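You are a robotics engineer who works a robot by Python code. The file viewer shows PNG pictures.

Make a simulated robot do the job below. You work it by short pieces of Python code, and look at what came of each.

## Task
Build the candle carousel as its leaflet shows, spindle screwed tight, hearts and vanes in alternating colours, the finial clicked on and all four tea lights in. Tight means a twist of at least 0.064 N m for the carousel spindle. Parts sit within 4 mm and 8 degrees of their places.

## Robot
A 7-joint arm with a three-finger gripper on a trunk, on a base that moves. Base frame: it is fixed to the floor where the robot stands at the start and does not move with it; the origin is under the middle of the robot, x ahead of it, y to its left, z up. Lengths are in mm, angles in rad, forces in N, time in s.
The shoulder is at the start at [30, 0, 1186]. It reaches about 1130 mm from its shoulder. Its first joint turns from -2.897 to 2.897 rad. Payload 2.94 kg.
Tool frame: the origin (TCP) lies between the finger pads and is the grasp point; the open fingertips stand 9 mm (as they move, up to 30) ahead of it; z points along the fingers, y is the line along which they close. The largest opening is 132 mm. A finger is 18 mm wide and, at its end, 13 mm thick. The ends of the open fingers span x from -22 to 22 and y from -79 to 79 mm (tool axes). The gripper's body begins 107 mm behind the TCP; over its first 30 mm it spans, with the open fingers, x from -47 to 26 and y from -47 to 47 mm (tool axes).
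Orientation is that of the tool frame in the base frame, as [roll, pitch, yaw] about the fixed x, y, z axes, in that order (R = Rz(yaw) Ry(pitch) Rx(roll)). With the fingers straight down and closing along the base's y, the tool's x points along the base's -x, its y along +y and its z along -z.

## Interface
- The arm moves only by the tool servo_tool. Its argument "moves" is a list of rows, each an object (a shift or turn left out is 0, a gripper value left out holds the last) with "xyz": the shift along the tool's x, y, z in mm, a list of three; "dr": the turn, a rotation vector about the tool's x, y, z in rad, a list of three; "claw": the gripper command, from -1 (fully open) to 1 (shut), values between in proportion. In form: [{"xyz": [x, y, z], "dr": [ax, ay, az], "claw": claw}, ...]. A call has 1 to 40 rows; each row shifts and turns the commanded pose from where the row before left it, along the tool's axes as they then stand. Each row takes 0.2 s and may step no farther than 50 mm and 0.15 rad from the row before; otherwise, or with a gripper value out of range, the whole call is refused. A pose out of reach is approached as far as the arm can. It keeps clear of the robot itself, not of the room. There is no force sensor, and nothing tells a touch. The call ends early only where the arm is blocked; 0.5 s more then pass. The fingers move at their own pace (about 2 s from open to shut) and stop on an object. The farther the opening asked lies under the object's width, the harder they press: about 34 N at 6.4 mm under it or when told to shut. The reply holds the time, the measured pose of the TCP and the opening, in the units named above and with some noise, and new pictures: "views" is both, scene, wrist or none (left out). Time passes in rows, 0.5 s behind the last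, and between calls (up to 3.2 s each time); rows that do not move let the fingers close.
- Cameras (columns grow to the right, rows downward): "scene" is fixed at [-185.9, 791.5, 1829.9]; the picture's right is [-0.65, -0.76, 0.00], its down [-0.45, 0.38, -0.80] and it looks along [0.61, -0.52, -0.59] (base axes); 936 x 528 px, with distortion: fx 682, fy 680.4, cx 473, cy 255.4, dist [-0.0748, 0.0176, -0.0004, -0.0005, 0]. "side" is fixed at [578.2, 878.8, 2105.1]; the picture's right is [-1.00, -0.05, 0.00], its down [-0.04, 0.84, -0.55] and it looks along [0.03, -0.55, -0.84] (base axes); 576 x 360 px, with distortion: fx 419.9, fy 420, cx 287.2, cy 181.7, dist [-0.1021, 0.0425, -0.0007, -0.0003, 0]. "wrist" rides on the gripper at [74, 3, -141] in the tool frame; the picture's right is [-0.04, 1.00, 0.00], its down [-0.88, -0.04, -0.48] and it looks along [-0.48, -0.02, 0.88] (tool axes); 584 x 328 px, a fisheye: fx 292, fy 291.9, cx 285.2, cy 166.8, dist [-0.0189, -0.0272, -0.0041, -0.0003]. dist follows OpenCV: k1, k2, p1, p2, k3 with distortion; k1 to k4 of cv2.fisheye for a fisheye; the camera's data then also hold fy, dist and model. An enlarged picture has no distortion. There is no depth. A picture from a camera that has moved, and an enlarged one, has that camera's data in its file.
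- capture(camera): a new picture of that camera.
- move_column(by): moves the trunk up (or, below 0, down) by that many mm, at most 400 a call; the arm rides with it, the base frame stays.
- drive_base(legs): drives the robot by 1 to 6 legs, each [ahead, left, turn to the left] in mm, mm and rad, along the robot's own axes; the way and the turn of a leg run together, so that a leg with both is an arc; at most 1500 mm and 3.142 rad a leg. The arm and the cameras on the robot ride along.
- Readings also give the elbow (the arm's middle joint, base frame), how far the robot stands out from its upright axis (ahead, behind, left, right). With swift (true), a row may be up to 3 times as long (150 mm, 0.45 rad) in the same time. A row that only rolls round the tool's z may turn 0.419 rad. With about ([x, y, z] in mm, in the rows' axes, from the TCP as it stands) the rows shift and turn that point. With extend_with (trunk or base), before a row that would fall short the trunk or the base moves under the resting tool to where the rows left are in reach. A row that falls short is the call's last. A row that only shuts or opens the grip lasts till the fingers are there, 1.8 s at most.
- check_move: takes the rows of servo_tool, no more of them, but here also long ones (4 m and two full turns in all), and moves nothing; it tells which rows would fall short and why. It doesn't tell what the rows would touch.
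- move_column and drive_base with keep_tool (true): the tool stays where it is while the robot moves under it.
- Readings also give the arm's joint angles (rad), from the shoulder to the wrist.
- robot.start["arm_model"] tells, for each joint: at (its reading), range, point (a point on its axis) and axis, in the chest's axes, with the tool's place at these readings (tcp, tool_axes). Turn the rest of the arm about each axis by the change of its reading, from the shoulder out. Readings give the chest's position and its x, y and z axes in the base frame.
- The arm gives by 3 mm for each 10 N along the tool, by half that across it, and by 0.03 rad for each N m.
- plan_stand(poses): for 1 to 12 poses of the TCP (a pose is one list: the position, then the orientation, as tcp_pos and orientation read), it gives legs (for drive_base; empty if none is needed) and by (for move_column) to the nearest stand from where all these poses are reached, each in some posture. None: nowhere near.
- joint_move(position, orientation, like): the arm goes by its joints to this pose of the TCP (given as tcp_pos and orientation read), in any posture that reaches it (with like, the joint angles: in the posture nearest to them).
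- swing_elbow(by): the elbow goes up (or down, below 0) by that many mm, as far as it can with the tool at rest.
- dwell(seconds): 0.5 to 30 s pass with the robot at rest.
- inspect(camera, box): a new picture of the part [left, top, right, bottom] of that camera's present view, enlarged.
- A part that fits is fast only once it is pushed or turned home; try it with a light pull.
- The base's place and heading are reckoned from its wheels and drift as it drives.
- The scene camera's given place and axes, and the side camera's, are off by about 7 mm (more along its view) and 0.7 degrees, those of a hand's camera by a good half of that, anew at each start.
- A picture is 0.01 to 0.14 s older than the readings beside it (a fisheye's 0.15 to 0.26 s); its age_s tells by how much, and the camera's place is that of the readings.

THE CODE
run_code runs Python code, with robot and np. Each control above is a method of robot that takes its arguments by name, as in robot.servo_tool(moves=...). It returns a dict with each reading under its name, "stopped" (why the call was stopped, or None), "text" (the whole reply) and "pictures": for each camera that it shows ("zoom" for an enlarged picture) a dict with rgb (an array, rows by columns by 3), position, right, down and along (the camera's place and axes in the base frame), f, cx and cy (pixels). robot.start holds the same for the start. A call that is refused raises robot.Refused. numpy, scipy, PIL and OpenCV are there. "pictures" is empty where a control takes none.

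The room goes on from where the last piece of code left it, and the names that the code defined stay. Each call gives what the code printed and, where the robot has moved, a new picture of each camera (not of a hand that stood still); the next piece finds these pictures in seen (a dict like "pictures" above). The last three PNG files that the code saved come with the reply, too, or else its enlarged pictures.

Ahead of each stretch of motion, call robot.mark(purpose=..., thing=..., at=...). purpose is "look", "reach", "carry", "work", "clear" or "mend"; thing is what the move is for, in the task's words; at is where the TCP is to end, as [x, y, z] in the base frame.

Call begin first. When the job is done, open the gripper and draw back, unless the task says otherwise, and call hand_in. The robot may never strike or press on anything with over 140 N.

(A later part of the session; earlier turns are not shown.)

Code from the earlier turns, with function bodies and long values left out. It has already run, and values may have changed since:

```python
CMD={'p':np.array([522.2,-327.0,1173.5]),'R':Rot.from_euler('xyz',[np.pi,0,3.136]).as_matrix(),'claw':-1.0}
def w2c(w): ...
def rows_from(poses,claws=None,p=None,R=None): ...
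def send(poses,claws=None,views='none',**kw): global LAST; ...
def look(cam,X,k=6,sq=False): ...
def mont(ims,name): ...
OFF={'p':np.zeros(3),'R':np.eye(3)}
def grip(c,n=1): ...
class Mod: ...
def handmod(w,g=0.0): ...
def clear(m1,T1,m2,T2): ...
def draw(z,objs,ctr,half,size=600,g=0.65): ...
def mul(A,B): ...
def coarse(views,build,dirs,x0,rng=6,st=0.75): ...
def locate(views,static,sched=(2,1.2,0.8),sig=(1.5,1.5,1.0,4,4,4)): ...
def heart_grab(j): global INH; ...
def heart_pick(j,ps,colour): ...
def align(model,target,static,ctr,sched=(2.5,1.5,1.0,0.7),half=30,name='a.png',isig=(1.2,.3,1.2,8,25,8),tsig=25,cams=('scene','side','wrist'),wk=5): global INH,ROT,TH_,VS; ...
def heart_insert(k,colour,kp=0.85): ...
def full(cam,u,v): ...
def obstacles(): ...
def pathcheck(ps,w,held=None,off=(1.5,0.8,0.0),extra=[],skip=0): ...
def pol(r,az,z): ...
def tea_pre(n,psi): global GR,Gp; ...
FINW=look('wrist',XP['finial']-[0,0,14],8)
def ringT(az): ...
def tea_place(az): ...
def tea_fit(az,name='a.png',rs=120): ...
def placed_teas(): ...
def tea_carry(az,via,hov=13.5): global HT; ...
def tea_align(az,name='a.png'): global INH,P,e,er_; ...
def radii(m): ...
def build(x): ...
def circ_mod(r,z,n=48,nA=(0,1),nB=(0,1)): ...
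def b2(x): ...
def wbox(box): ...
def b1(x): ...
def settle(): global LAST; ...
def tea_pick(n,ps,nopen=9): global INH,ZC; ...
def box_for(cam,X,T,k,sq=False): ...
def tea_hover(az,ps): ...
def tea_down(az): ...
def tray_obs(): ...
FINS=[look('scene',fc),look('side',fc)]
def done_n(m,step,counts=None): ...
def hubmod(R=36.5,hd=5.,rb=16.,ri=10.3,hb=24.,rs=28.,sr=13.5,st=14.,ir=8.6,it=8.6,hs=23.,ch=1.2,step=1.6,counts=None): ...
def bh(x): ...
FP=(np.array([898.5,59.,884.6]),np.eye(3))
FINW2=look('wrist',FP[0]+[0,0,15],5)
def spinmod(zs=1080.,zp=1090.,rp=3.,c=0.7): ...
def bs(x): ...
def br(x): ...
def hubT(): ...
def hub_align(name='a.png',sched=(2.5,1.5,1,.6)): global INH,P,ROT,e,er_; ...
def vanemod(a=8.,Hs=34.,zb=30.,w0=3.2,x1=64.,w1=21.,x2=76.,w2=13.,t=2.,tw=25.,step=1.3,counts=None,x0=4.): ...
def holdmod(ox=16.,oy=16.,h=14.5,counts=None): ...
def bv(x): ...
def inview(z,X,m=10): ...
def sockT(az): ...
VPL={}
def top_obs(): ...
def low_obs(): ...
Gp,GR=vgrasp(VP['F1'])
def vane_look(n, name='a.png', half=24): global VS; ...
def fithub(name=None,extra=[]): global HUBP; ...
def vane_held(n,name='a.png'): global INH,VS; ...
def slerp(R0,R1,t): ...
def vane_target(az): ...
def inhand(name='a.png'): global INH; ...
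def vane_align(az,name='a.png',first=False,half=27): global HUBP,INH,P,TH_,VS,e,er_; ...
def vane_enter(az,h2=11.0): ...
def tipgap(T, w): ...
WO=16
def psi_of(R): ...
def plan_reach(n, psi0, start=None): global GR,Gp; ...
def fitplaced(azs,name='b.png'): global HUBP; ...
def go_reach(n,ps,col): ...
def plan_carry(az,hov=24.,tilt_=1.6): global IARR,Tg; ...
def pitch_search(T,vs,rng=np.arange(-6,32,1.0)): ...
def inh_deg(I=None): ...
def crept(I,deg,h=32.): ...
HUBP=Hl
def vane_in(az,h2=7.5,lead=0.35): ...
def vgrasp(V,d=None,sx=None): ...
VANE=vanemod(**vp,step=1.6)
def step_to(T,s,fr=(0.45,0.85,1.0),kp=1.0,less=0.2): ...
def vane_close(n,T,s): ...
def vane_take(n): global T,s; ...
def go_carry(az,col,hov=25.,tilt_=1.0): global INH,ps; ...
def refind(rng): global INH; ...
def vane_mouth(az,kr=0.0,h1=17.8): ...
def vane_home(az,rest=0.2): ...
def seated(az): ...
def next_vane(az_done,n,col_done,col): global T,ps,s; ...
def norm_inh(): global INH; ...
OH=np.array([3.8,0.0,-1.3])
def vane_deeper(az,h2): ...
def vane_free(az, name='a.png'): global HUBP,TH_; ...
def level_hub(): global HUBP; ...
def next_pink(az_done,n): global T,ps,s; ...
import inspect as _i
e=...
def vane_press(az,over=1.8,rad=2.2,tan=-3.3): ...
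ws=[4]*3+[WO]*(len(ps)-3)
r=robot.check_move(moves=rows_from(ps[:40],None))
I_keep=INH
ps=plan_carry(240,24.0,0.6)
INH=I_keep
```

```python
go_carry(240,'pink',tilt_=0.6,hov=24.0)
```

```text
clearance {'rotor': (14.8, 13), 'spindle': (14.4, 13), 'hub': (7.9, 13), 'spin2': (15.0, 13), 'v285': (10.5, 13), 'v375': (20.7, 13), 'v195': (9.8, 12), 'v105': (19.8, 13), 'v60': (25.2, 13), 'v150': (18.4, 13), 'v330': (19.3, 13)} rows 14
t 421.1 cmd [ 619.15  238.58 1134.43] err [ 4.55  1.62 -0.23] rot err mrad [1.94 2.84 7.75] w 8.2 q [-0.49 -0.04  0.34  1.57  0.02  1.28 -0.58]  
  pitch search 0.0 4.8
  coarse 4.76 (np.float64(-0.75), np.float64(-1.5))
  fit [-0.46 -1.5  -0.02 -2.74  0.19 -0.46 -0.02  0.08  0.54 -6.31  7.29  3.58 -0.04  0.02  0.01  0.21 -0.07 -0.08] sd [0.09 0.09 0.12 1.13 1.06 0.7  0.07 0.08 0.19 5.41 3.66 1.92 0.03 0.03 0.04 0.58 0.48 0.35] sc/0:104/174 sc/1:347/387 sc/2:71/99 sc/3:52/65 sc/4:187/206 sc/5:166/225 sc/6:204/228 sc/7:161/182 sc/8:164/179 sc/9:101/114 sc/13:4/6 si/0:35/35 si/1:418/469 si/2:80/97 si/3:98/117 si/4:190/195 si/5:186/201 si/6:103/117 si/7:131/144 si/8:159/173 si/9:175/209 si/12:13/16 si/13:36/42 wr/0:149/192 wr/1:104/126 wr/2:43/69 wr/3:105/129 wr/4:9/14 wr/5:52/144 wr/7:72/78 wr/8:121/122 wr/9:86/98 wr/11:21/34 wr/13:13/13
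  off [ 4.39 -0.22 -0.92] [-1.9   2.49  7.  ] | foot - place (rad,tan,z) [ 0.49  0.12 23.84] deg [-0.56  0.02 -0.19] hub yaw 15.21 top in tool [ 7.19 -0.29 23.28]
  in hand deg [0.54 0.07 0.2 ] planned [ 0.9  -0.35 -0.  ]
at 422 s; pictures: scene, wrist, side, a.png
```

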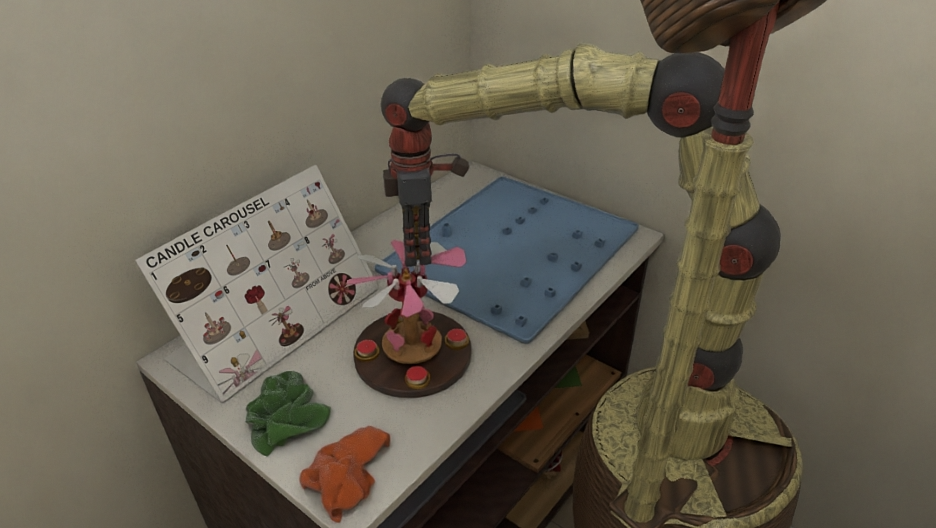

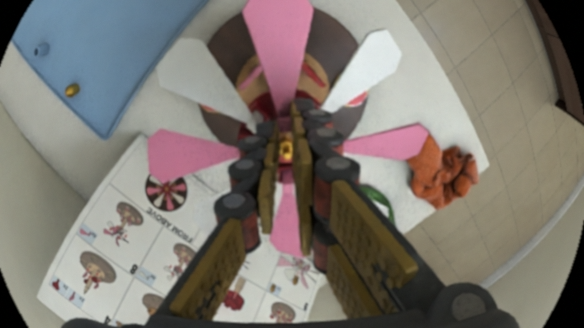

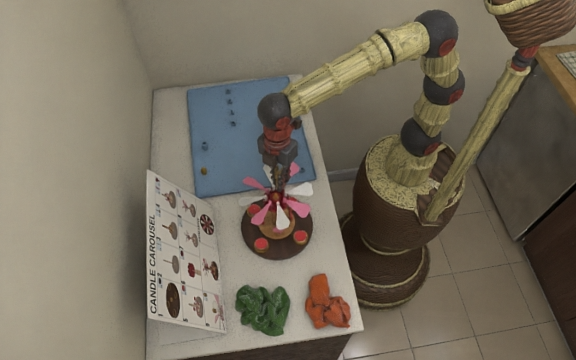

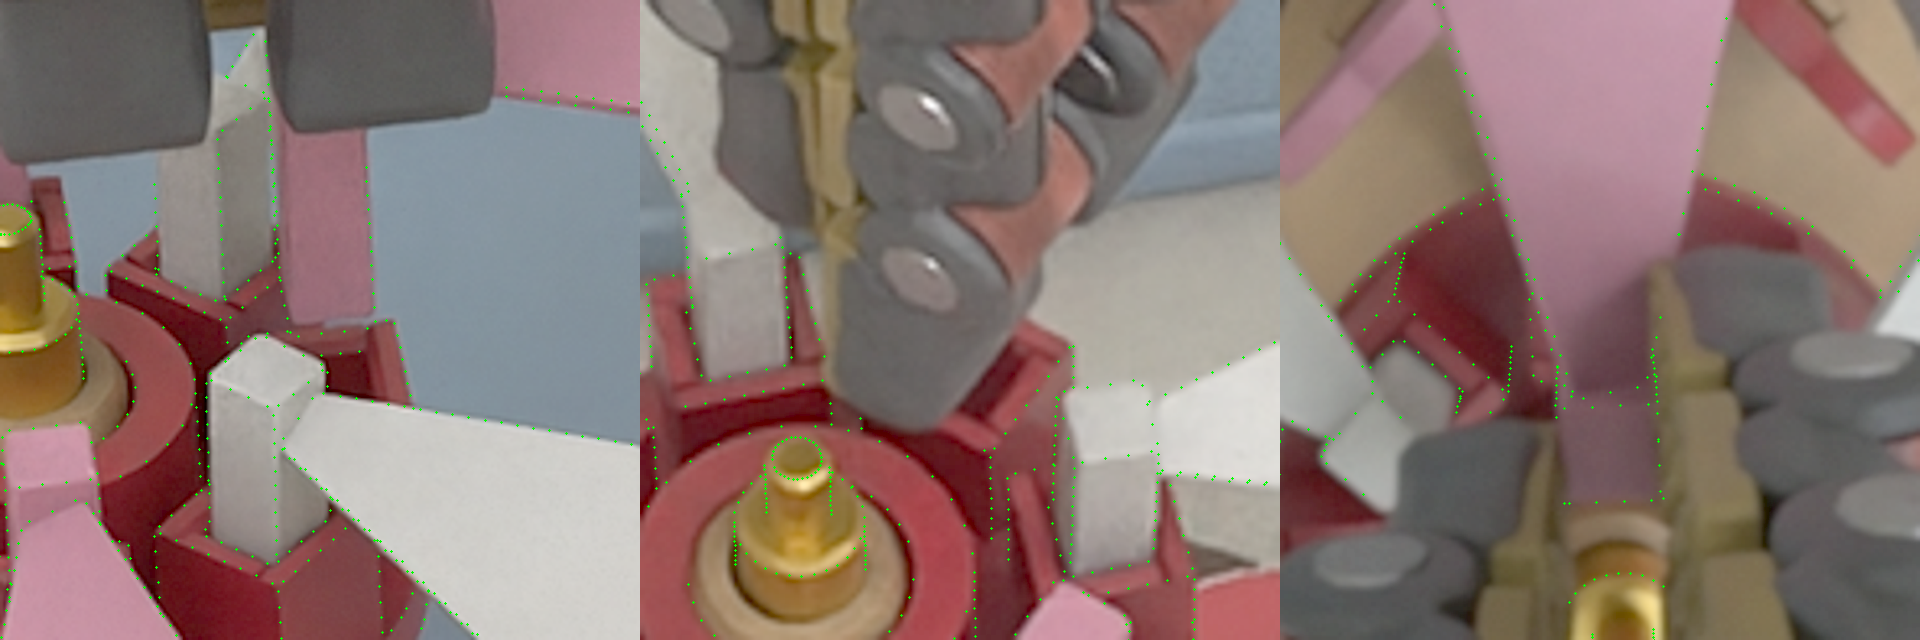

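```python
vane_mouth(240,h1=17.5)
```

```text
t 422.4 cmd [ 619.24  239.07 1128.08] err [ 4.16 -0.17 -1.98] rot err mrad [1.94 2.84 7.75] w 8.2 q [-0.48 -0.04  0.35  1.58  0.02  1.26 -0.58]  
  coarse 4.8 (np.float64(0.0), np.float64(-0.75))
  fit [ 0.32 -1.77  0.63  2.02  2.61  0.95  0.02 -0.05  0.32 -8.42  2.52  0.12  0.    0.01  0.    0.03  0.04 -0.03] sd [0.08 0.09 0.12 1.15 1.18 0.71 0.07 0.08 0.19 5.04 3.66 1.85 0.03 0.03 0.04 0.58 0.48 0.35] sc/0:117/170 sc/1:344/378 sc/2:65/85 sc/3:46/52 sc/4:186/206 sc/5:166/225 sc/6:204/228 sc/7:159/182 sc/8:166/179 sc/9:106/114 sc/13:3/6 si/0:27/35 si/1:391/448 si/2:81/97 si/3:87/108 si/4:191/195 si/5:189/201 si/6:102/117 si/7:132/144 si/8:159/173 si/9:180/209 si/12:14/16 si/13:36/42 wr/0:147/193 wr/1:95/119 wr/2:55/69 wr/3:112/120 wr/4:3/9 wr/5:42/139 wr/7:64/77 wr/8:91/107 wr/9:83/97 wr/11:28/41 wr/13:9/9
  off [ 4.29 -1.83 -1.7 ] [3.03 5.7  8.75] | foot - place (rad,tan,z) [ 1.43  0.19 16.39] deg [-1.34  0.03 -0.1 ] hub yaw 15.2 top in tool [ 7.2  -0.36 23.6 ]
at 423 s; pictures: scene, wrist, side, b.png
```

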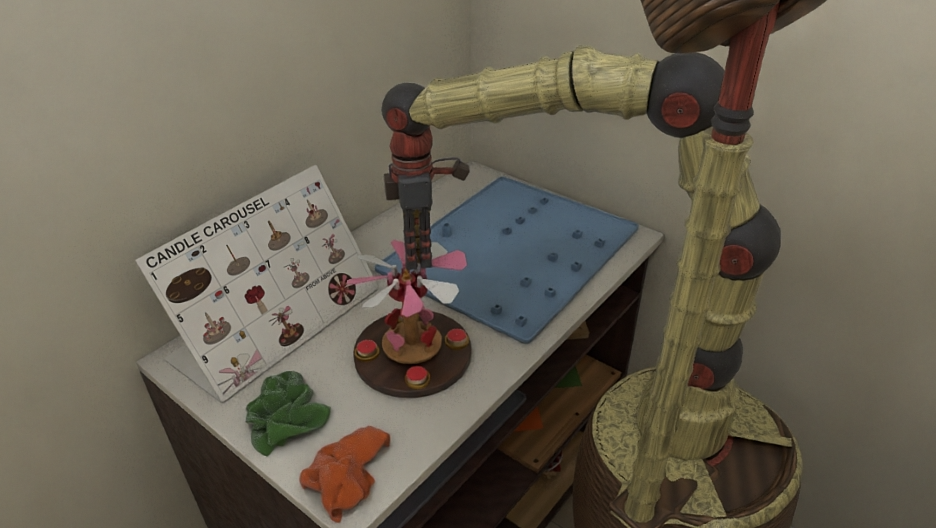

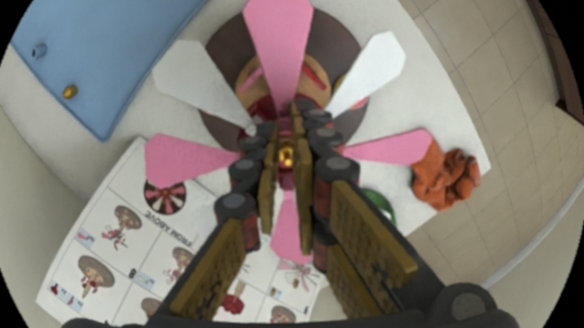

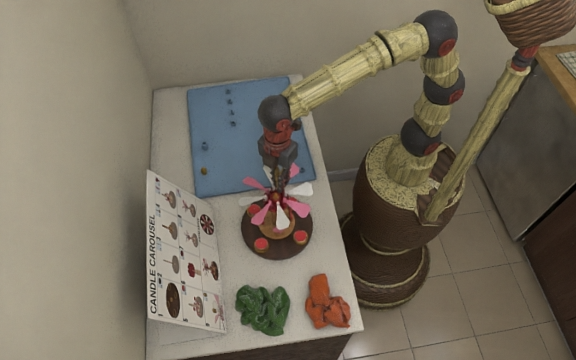

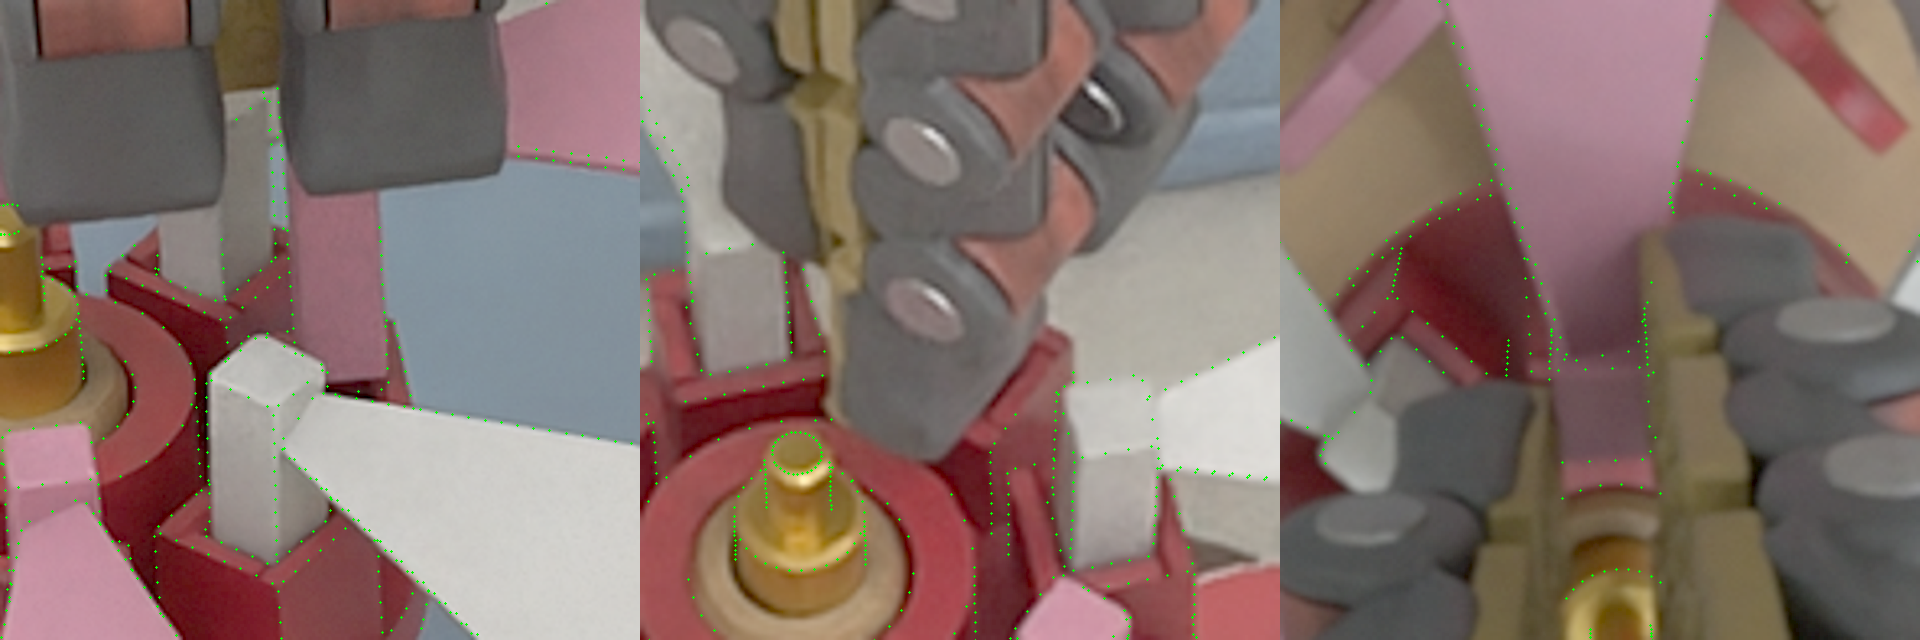

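```python
St=sockT(240);el=St[1].T@e;h=el[2];p0=CMD['p'].copy();R=CMD['R']
d0=St[1]@np.array([0.05-el[0],-el[1]*0.8,0])
send([(p0+d0+[0,0,z-h],R) for z in (16.4,15.6,14.0)]);settle();vane_align(240,'c.png',half=30);print('  ',inh_deg(),'hub axis',1000*HUBP[1][:2,2],'gaps',tipgap(TH_,8.0))
```

```text
t 423.9 cmd [ 619.8   240.34 1125.7 ] err [ 4.1   1.66 -2.2 ] rot err mrad [1.94 2.84 7.75] w 8.2 q [-0.49 -0.04  0.35  1.57  0.02  1.26 -0.57]  
  coarse 4.75 (np.float64(0.0), np.float64(0.75))
  fit [-0.04 -2.29  0.57 -1.36  1.56  1.02 -0.02 -0.01 -0.06 -6.24 -4.2  -0.94 -0.   -0.01  0.01 -0.12 -0.06  0.01] sd [0.08 0.09 0.12 1.23 1.17 0.71 0.07 0.08 0.21 5.06 3.9  1.88 0.03 0.03 0.04 0.58 0.48 0.36] sc/0:115/163 sc/1:331/369 sc/2:59/70 sc/3:37/43 sc/4:187/206 sc/5:166/225 sc/6:203/228 sc/7:158/182 sc/8:165/179 sc/9:99/110 sc/13:4/6 si/0:27/35 si/1:381/433 si/2:82/97 si/3:66/88 si/4:192/195 si/5:183/196 si/6:103/117 si/7:130/144 si/8:161/173 si/9:182/209 si/12:14/16 si/13:36/42 wr/0:141/193 wr/1:103/125 wr/2:56/68 wr/3:106/125 wr/4:6/14 wr/5:73/142 wr/7:60/77 wr/8:95/106 wr/9:85/99 wr/11:22/38 wr/13:10/10
  off [ 4.16 -0.66 -0.96] [-0.1   4.66  8.36] | foot - place (rad,tan,z) [-0.93 -0.69 14.81] deg [-1.57  0.15 -0.07] hub yaw 15.2 top in tool [ 7.19 -0.4  23.54]
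   [-0.3  -0.02  0.15] hub axis [ 1.75 -1.1 ] gaps (np.float64(6.87), np.float64(16.75), {285: np.float64(10.56), 375: np.float64(22.14), 195: np.float64(11.3), 105: np.float64(12.97), 60: np.float64(24.63), 150: np.float64(11.37), 330: np.float64(11.04)})
at 424 s; pictures: scene, wrist, side, c.png
```

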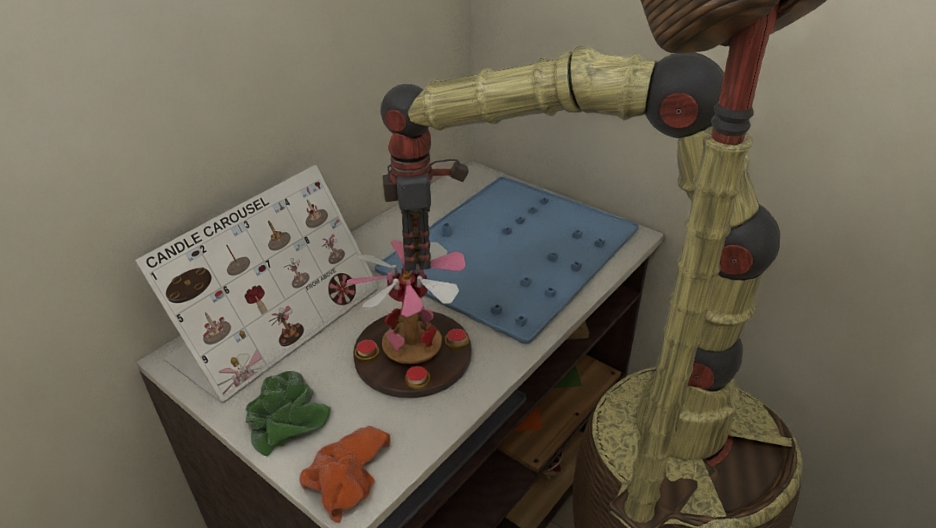

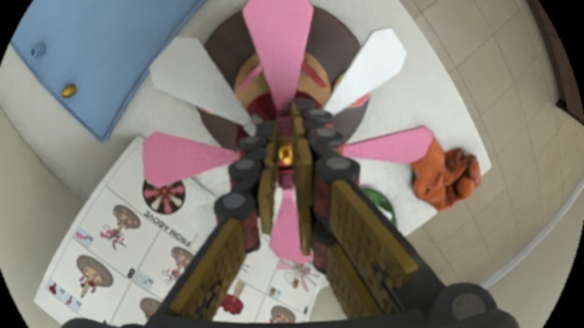

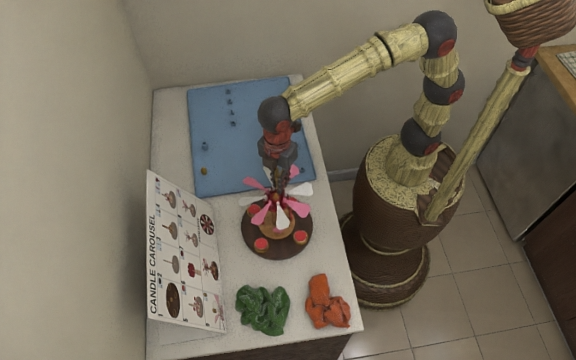

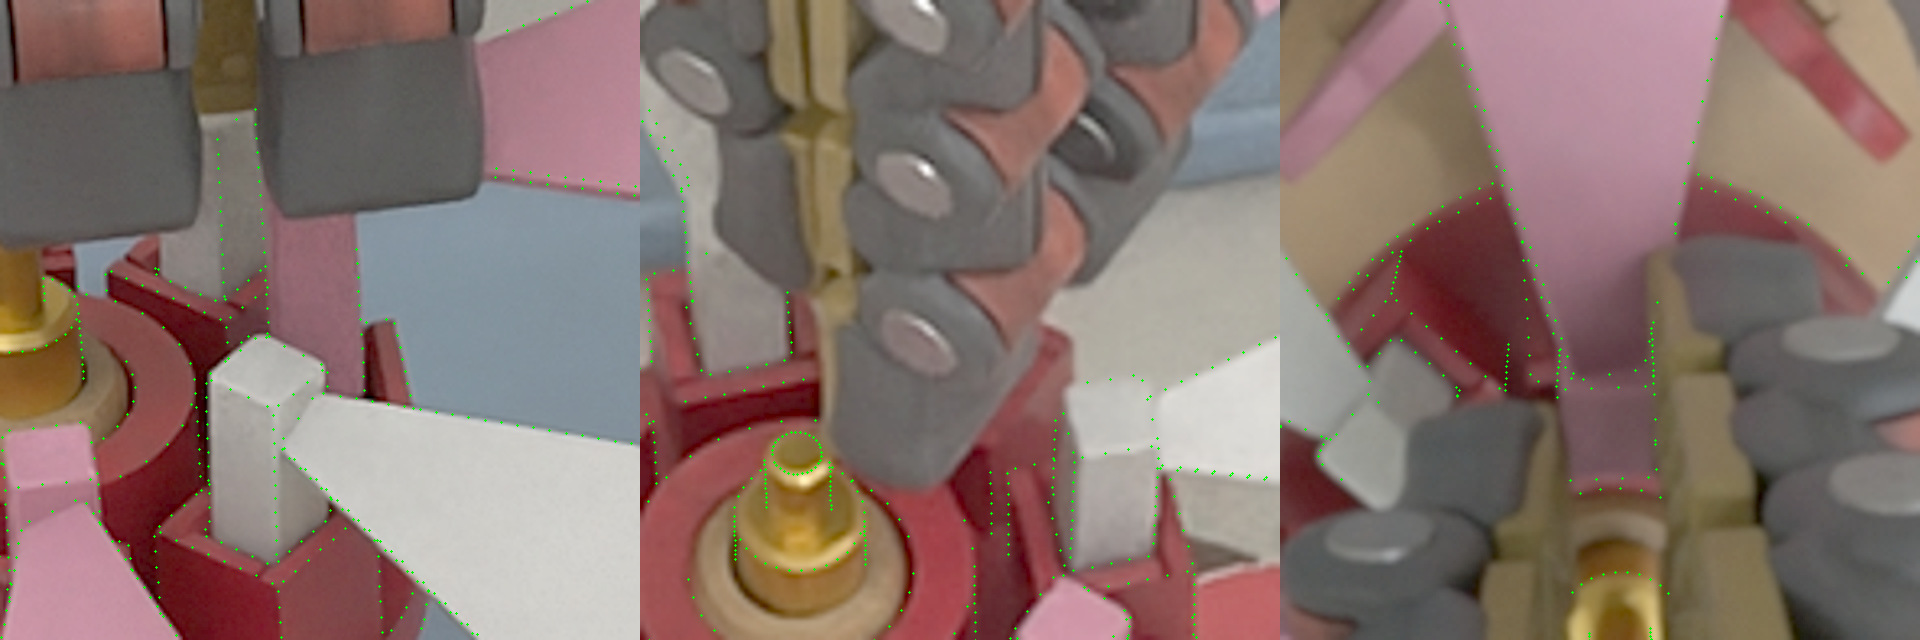

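```python
St=sockT(240);el=St[1].T@e;h=el[2];p0=CMD['p'].copy();R=CMD['R']
d0=St[1]@np.array([0.35,0.75,0])
send([(p0+d0+[0,0,z-h],R) for z in (14.0,12.2,9.8)]);settle();vane_align(240,'c.png',half=30);print('  ',inh_deg(),'hub axis',1000*HUBP[1][:2,2],'gaps',tipgap(TH_,8.0))
```

```text
t 425.5 cmd [ 620.27  239.66 1120.69] err [ 3.63  1.04 -2.79] rot err mrad [1.94 2.84 7.75] w 8.2 q [-0.49 -0.04  0.36  1.58  0.02  1.25 -0.58]  
  coarse 4.7 (np.float64(0.0), np.float64(0.0))
  fit [ 0.81 -1.64  0.36  1.4   4.55  3.21  0.08  0.03  0.01 -3.43 -2.09 -0.91 -0.08 -0.17 -0.22 -2.47  0.92  0.05] sd [0.08 0.09 0.13 1.16 1.11 0.76 0.07 0.08 0.21 4.94 3.99 1.91 0.04 0.04 0.05 0.7  0.63 0.39] sc/0:123/157 sc/1:318/347 sc/2:50/62 sc/3:49/87 sc/4:156/206 sc/5:96/225 sc/6:169/229 sc/7:138/181 sc/8:153/179 sc/9:83/111 sc/13:4/6 si/0:19/35 si/1:364/427 si/2:72/91 si/3:61/78 si/4:187/195 si/5:175/191 si/6:107/117 si/7:129/143 si/8:158/173 si/9:171/209 si/12:15/16 si/13:37/42 wr/0:146/194 wr/1:97/112 wr/2:47/69 wr/3:100/125 wr/4:5/8 wr/5:41/137 wr/7:58/77 wr/8:82/96 wr/9:76/97 wr/11:32/43 wr/13:11/11
  off [ 3.69 -1.42 -2.25] [ 1.78  8.44 10.2 ] | foot - place (rad,tan,z) [ 0.19 -0.33  8.65] deg [-2.03  0.4   0.09] hub yaw 15.21 top in tool [ 7.27 -0.38 23.55]
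   [-0.5  -0.14  0.1 ] hub axis [2.68 1.36] gaps (np.float64(0.61), np.float64(10.61), {285: np.float64(4.62), 375: np.float64(22.22), 195: np.float64(6.35), 105: np.float64(13.95), 60: np.float64(25.55), 150: np.float64(9.31), 330: np.float64(9.14)})
at 426 s; pictures: scene, wrist, side, c.png
```

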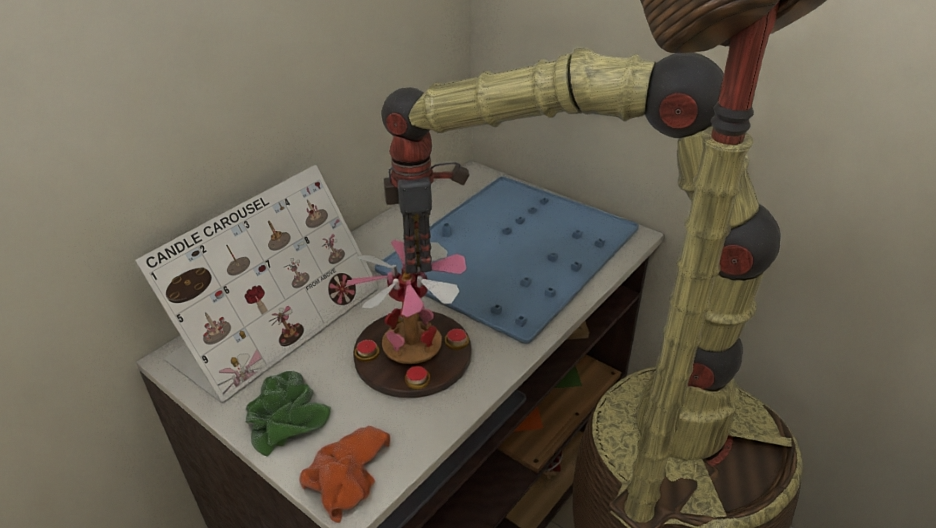

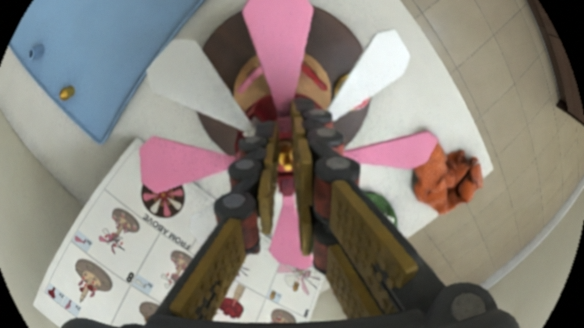

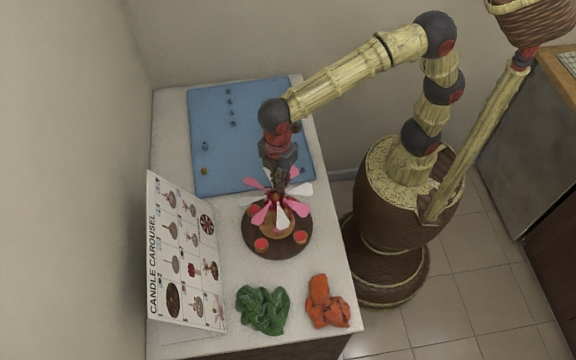

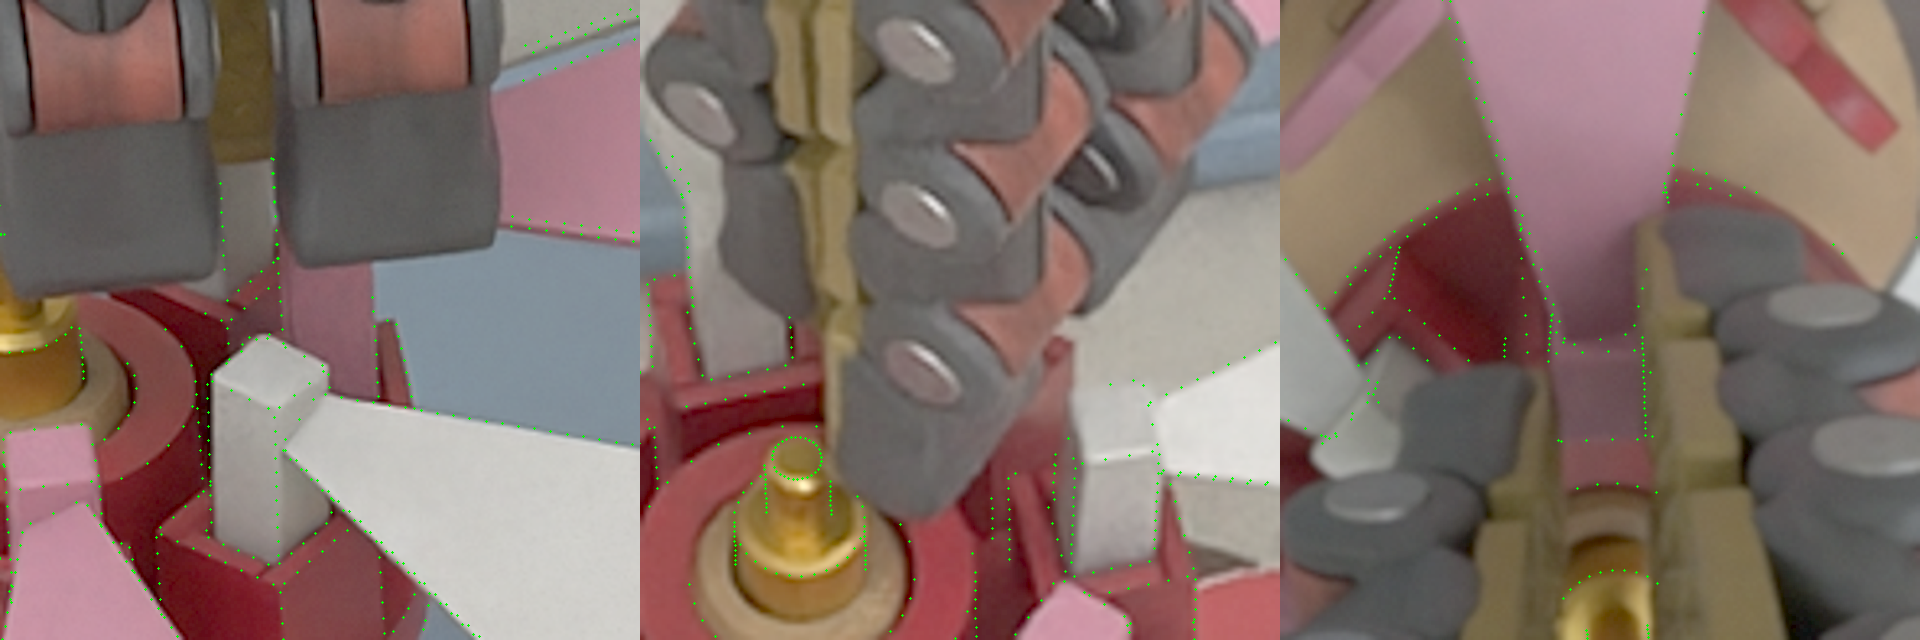

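```python
St=sockT(240);p0=CMD['p'].copy();R=CMD['R'];d0=St[1]@np.array([0.1,-0.45,0])
send([(p0+d0+[0,0,-1.2],R),(p0+d0+[0,0,-2.6],R)]);settle();vane_align(240,'c.png',half=30);g13=tipgap(TH_,13);print('  ',inh_deg(),'hub axis',1000*HUBP[1][:2,2],'gaps',tipgap(TH_,8.0),g13)
hh=(sockT(240)[1].T@e)[2]
if hh<7.6 and min(g13[2].values())>0.3:
    robot.mark(purpose='clear',thing='pink vane',at=list(CMD['p']+OFF['p']))
    grip(w2c(12.5));settle();h=vane_free(240)
```

```text
t 426.8 cmd [ 619.83  239.8  1118.09] err [ 2.87  1.   -1.19] rot err mrad [1.94 2.84 7.75] w 8.2 q [-0.49 -0.04  0.36  1.59  0.02  1.24 -0.58]  
  coarse 4.51 (np.float64(0.0), np.float64(0.0))
  fit [ 0.33 -2.18 -0.22 -2.91  2.41  1.21 -0.03  0.01 -0.1  -3.09 -3.68 -1.    0.08  0.21 -0.05  3.73 -4.06 -8.16] sd [0.08 0.08 0.11 1.25 1.14 0.73 0.07 0.08 0.21 4.81 4.06 1.76 0.04 0.04 0.05 0.67 0.61 0.38] sc/0:125/156 sc/1:293/343 sc/2:43/55 sc/3:47/81 sc/4:119/206 sc/5:161/225 sc/6:168/229 sc/7:130/180 sc/8:129/179 sc/9:82/110 sc/13:4/6 si/0:31/34 si/1:352/420 si/2:83/93 si/3:62/73 si/4:184/196 si/5:174/187 si/6:111/117 si/7:127/144 si/8:139/171 si/9:162/209 si/12:12/14 si/13:36/41 wr/0:150/196 wr/1:92/106 wr/2:43/68 wr/3:95/119 wr/4:9/11 wr/5:76/136 wr/7:64/80 wr/8:85/88 wr/9:88/99 wr/11:16/41 wr/13:11/11
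  off [ 3.33 -0.74 -0.94] [-2.41  5.18  9.46] | foot - place (rad,tan,z) [ 0.01 -0.97  7.68] deg [-2.02  0.19  0.56] hub yaw 14.74 top in tool [ 7.26 -0.37 23.45]
   [-0.68 -0.35  0.04] hub axis [-1.38 -2.37] gaps (np.float64(1.2), np.float64(9.38), {285: np.float64(3.51), 375: np.float64(22.42), 195: np.float64(5.2), 105: np.float64(13.18), 60: np.float64(25.24), 150: np.float64(8.39), 330: np.float64(8.95)}) (np.float64(3.64), np.float64(8.74), {285: np.float64(2.86), 375: np.float64(20.62), 195: np.float64(4.57), 105: np.float64(11.4), 60: np.float64(25.24), 150: np.float64(5.85), 330: np.float64(8.69)})
at 427 s; pictures: scene, wrist, side, c.png
```

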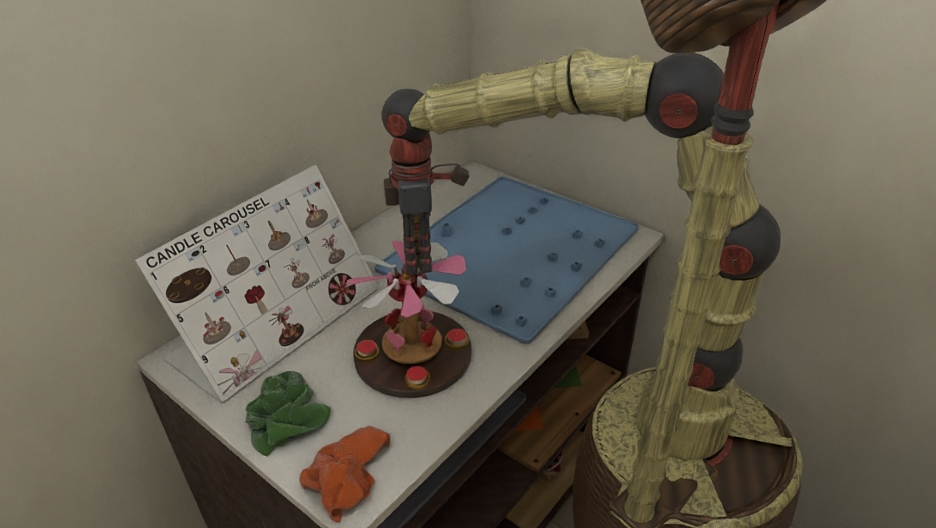

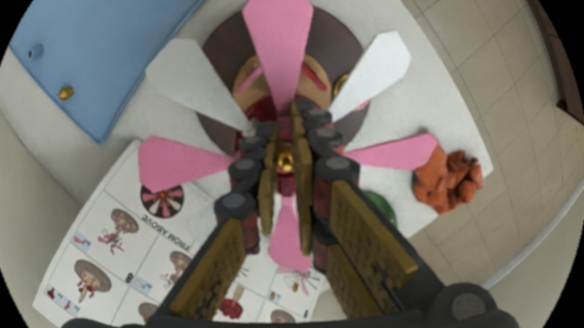

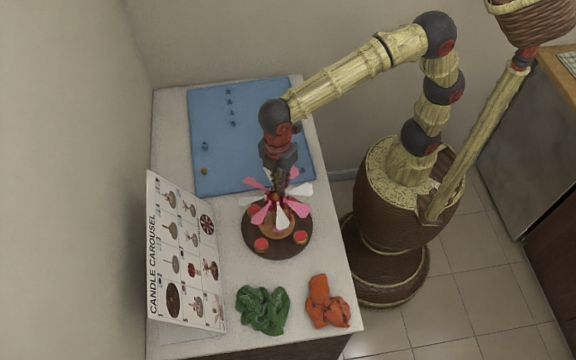

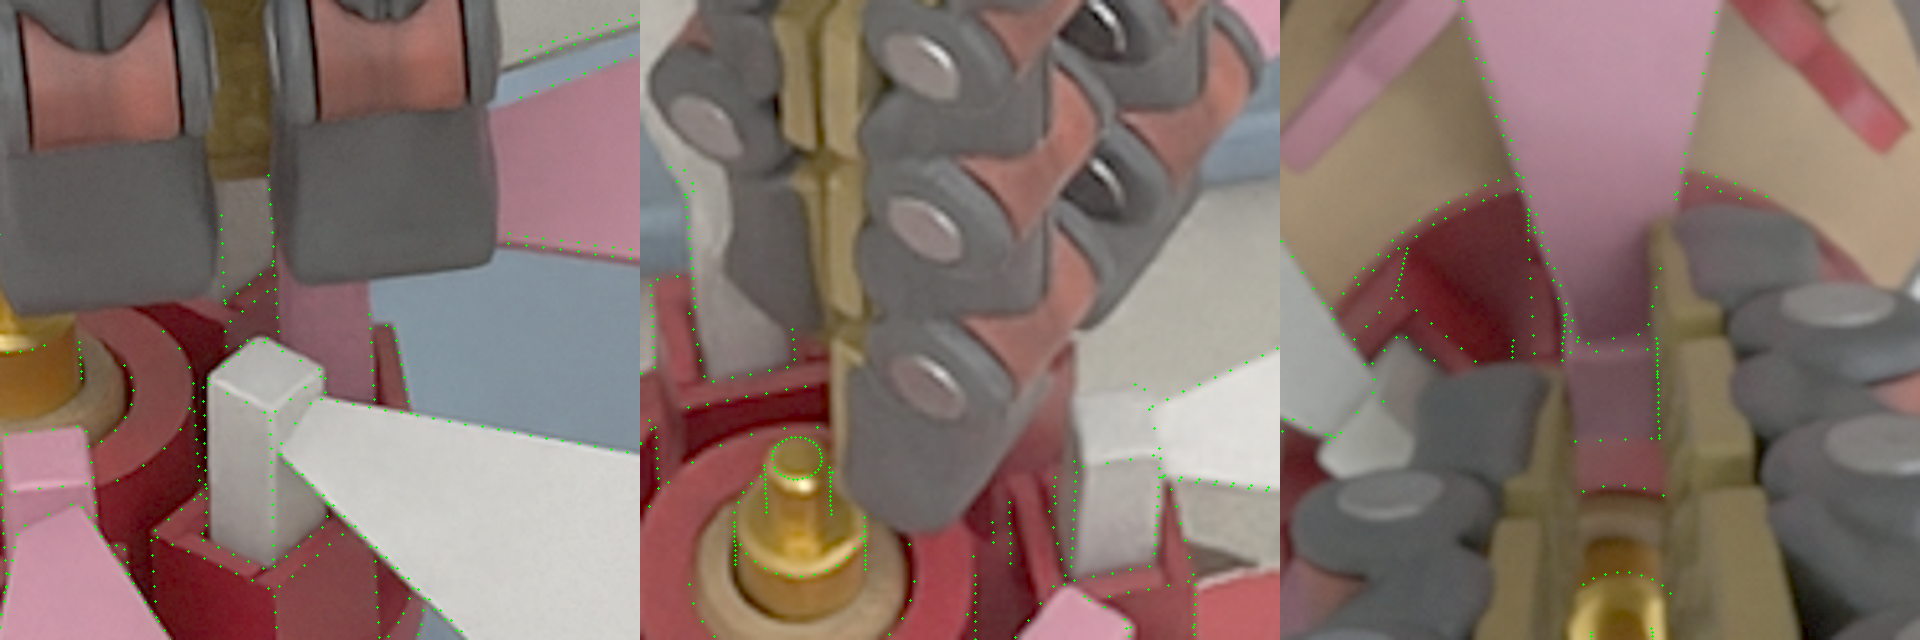

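```python
robot.mark(purpose='clear',thing='pink vane',at=list(CMD['p']+OFF['p']))
grip(w2c(12.5));settle();h=vane_free(240)
```

```text
t 428.1 cmd [ 619.83  239.8  1118.09] err [ 3.97 -0.3   0.01] rot err mrad [0.21 3.83 7.74] w 12.9 q [-0.49 -0.04  0.36  1.59  0.02  1.25 -0.58]  
  search (np.float64(4.876046344871772), np.float64(-0.5), np.int64(36)) foot [-0.38 -0.36 -1.11] deg [-0.85  1.95 -0.01] off [ 3.31 -1.31 -0.77] hub yaw 14.75
at 429 s; pictures: scene, wrist, side, a.png
```

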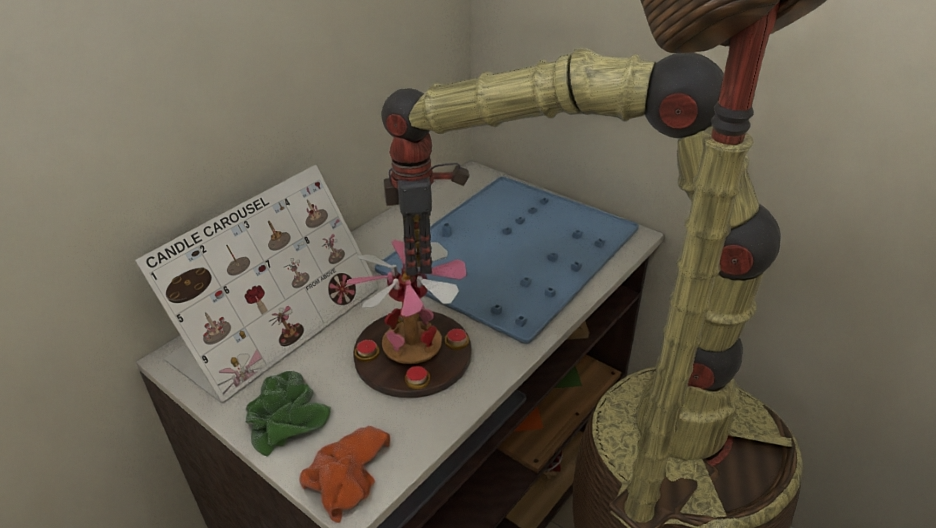

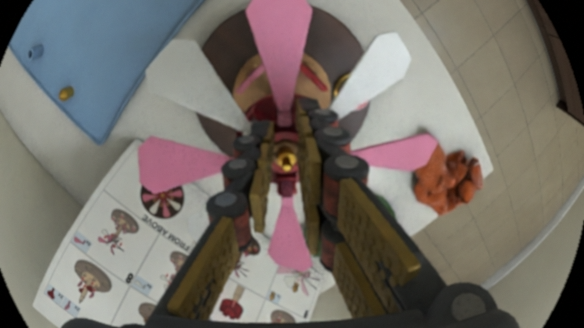

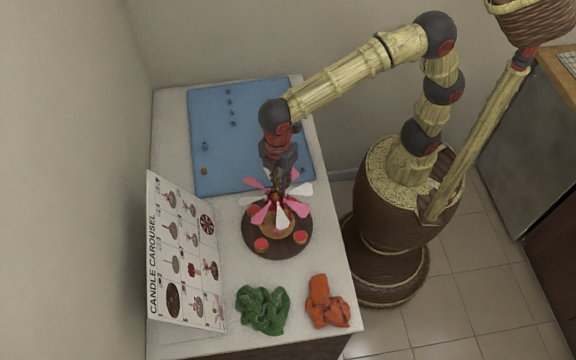

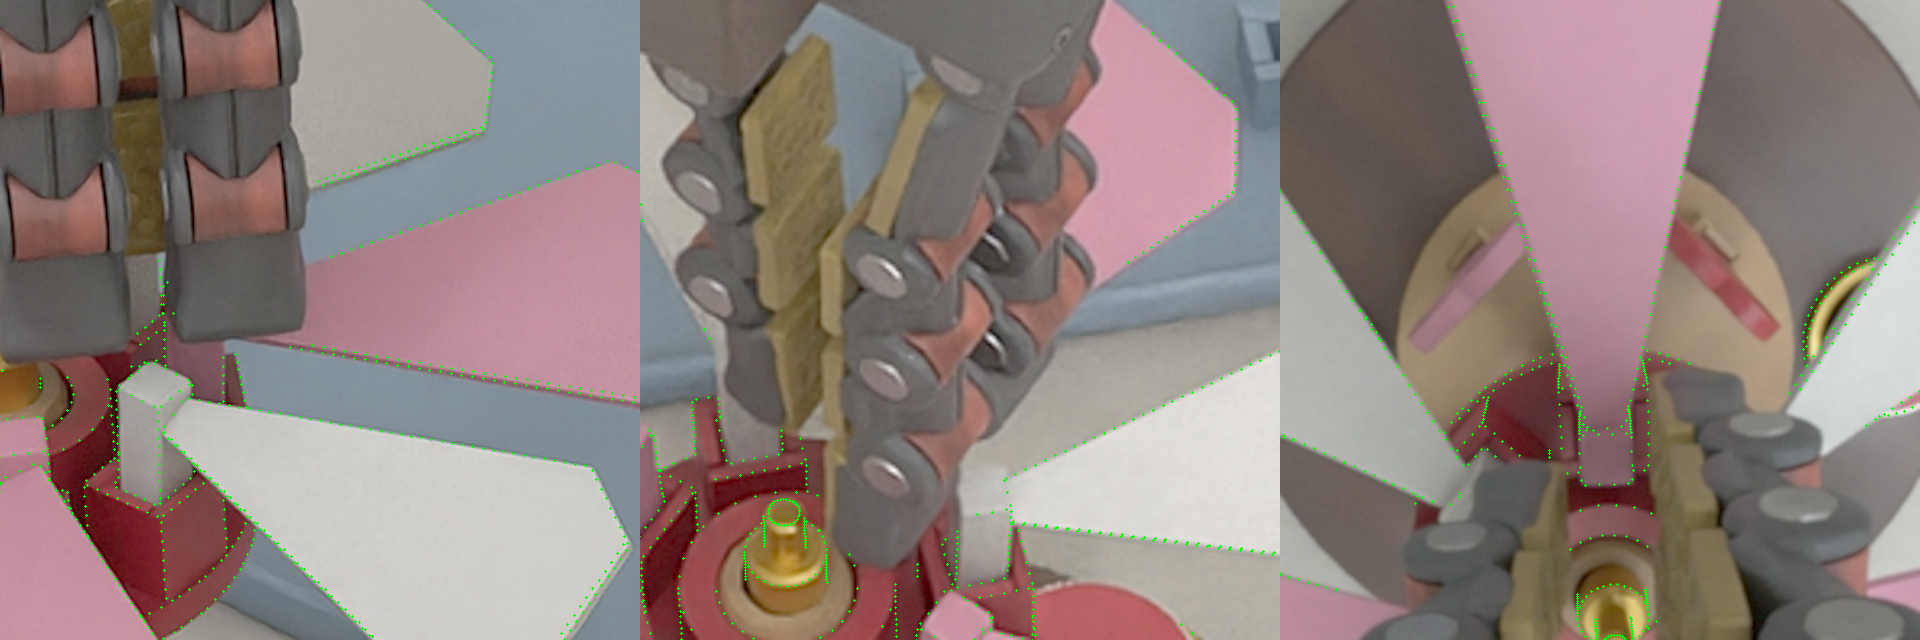

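```python
fitplaced([240],'a.png')
print(FP)
```

```text
hub [ 633.66  257.67 1046.39] yaw 14.74 axis [ 1.49 -0.7 ]
  vane 240 [-0.34 -0.43 -1.19] deg [-1.2   1.79 -0.25]
(array([898.5,  59. , 884.6]), array([[1., 0., 0.],
       [0., 1., 0.],
       [0., 0., 1.]]))
at 429 s; pictures: a.png
```

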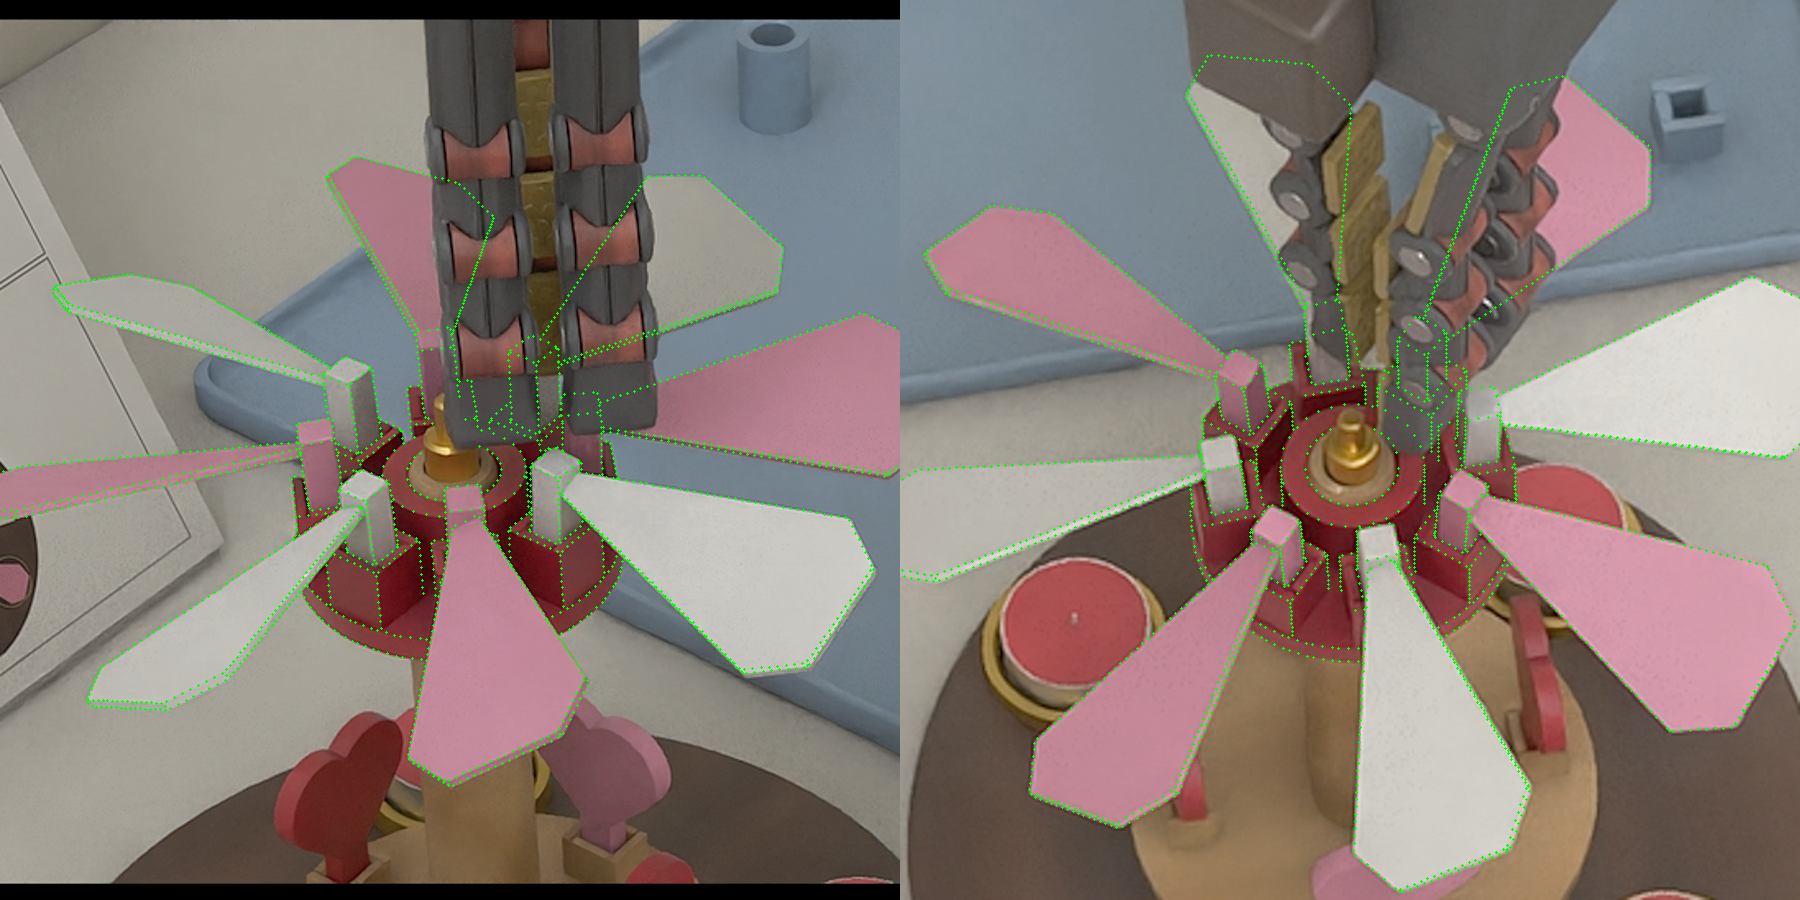

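```python
from PIL import Image
z=robot.inspect(camera='scene',box=[195,335,285,405])['pictures']['zoom'];Image.fromarray(z['rgb']).save('a.png')
c=FP[0]+[0,0,15]
vs=[look('scene',c),look('side',c),look('wrist',c)]
mont([draw(z_,[],c,26,600,0.7) for z_ in FINS+[vs[1]]],'b.png')
mont([draw(z_,[],c,26,600,0.7) for z_ in [FINW,FINW2,vs[2]]],'c.png')
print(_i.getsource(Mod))
```

```text
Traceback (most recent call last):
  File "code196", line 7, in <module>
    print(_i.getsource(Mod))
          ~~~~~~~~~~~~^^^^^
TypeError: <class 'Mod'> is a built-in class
at 429 s; pictures: a.png, b.png, c.png
```

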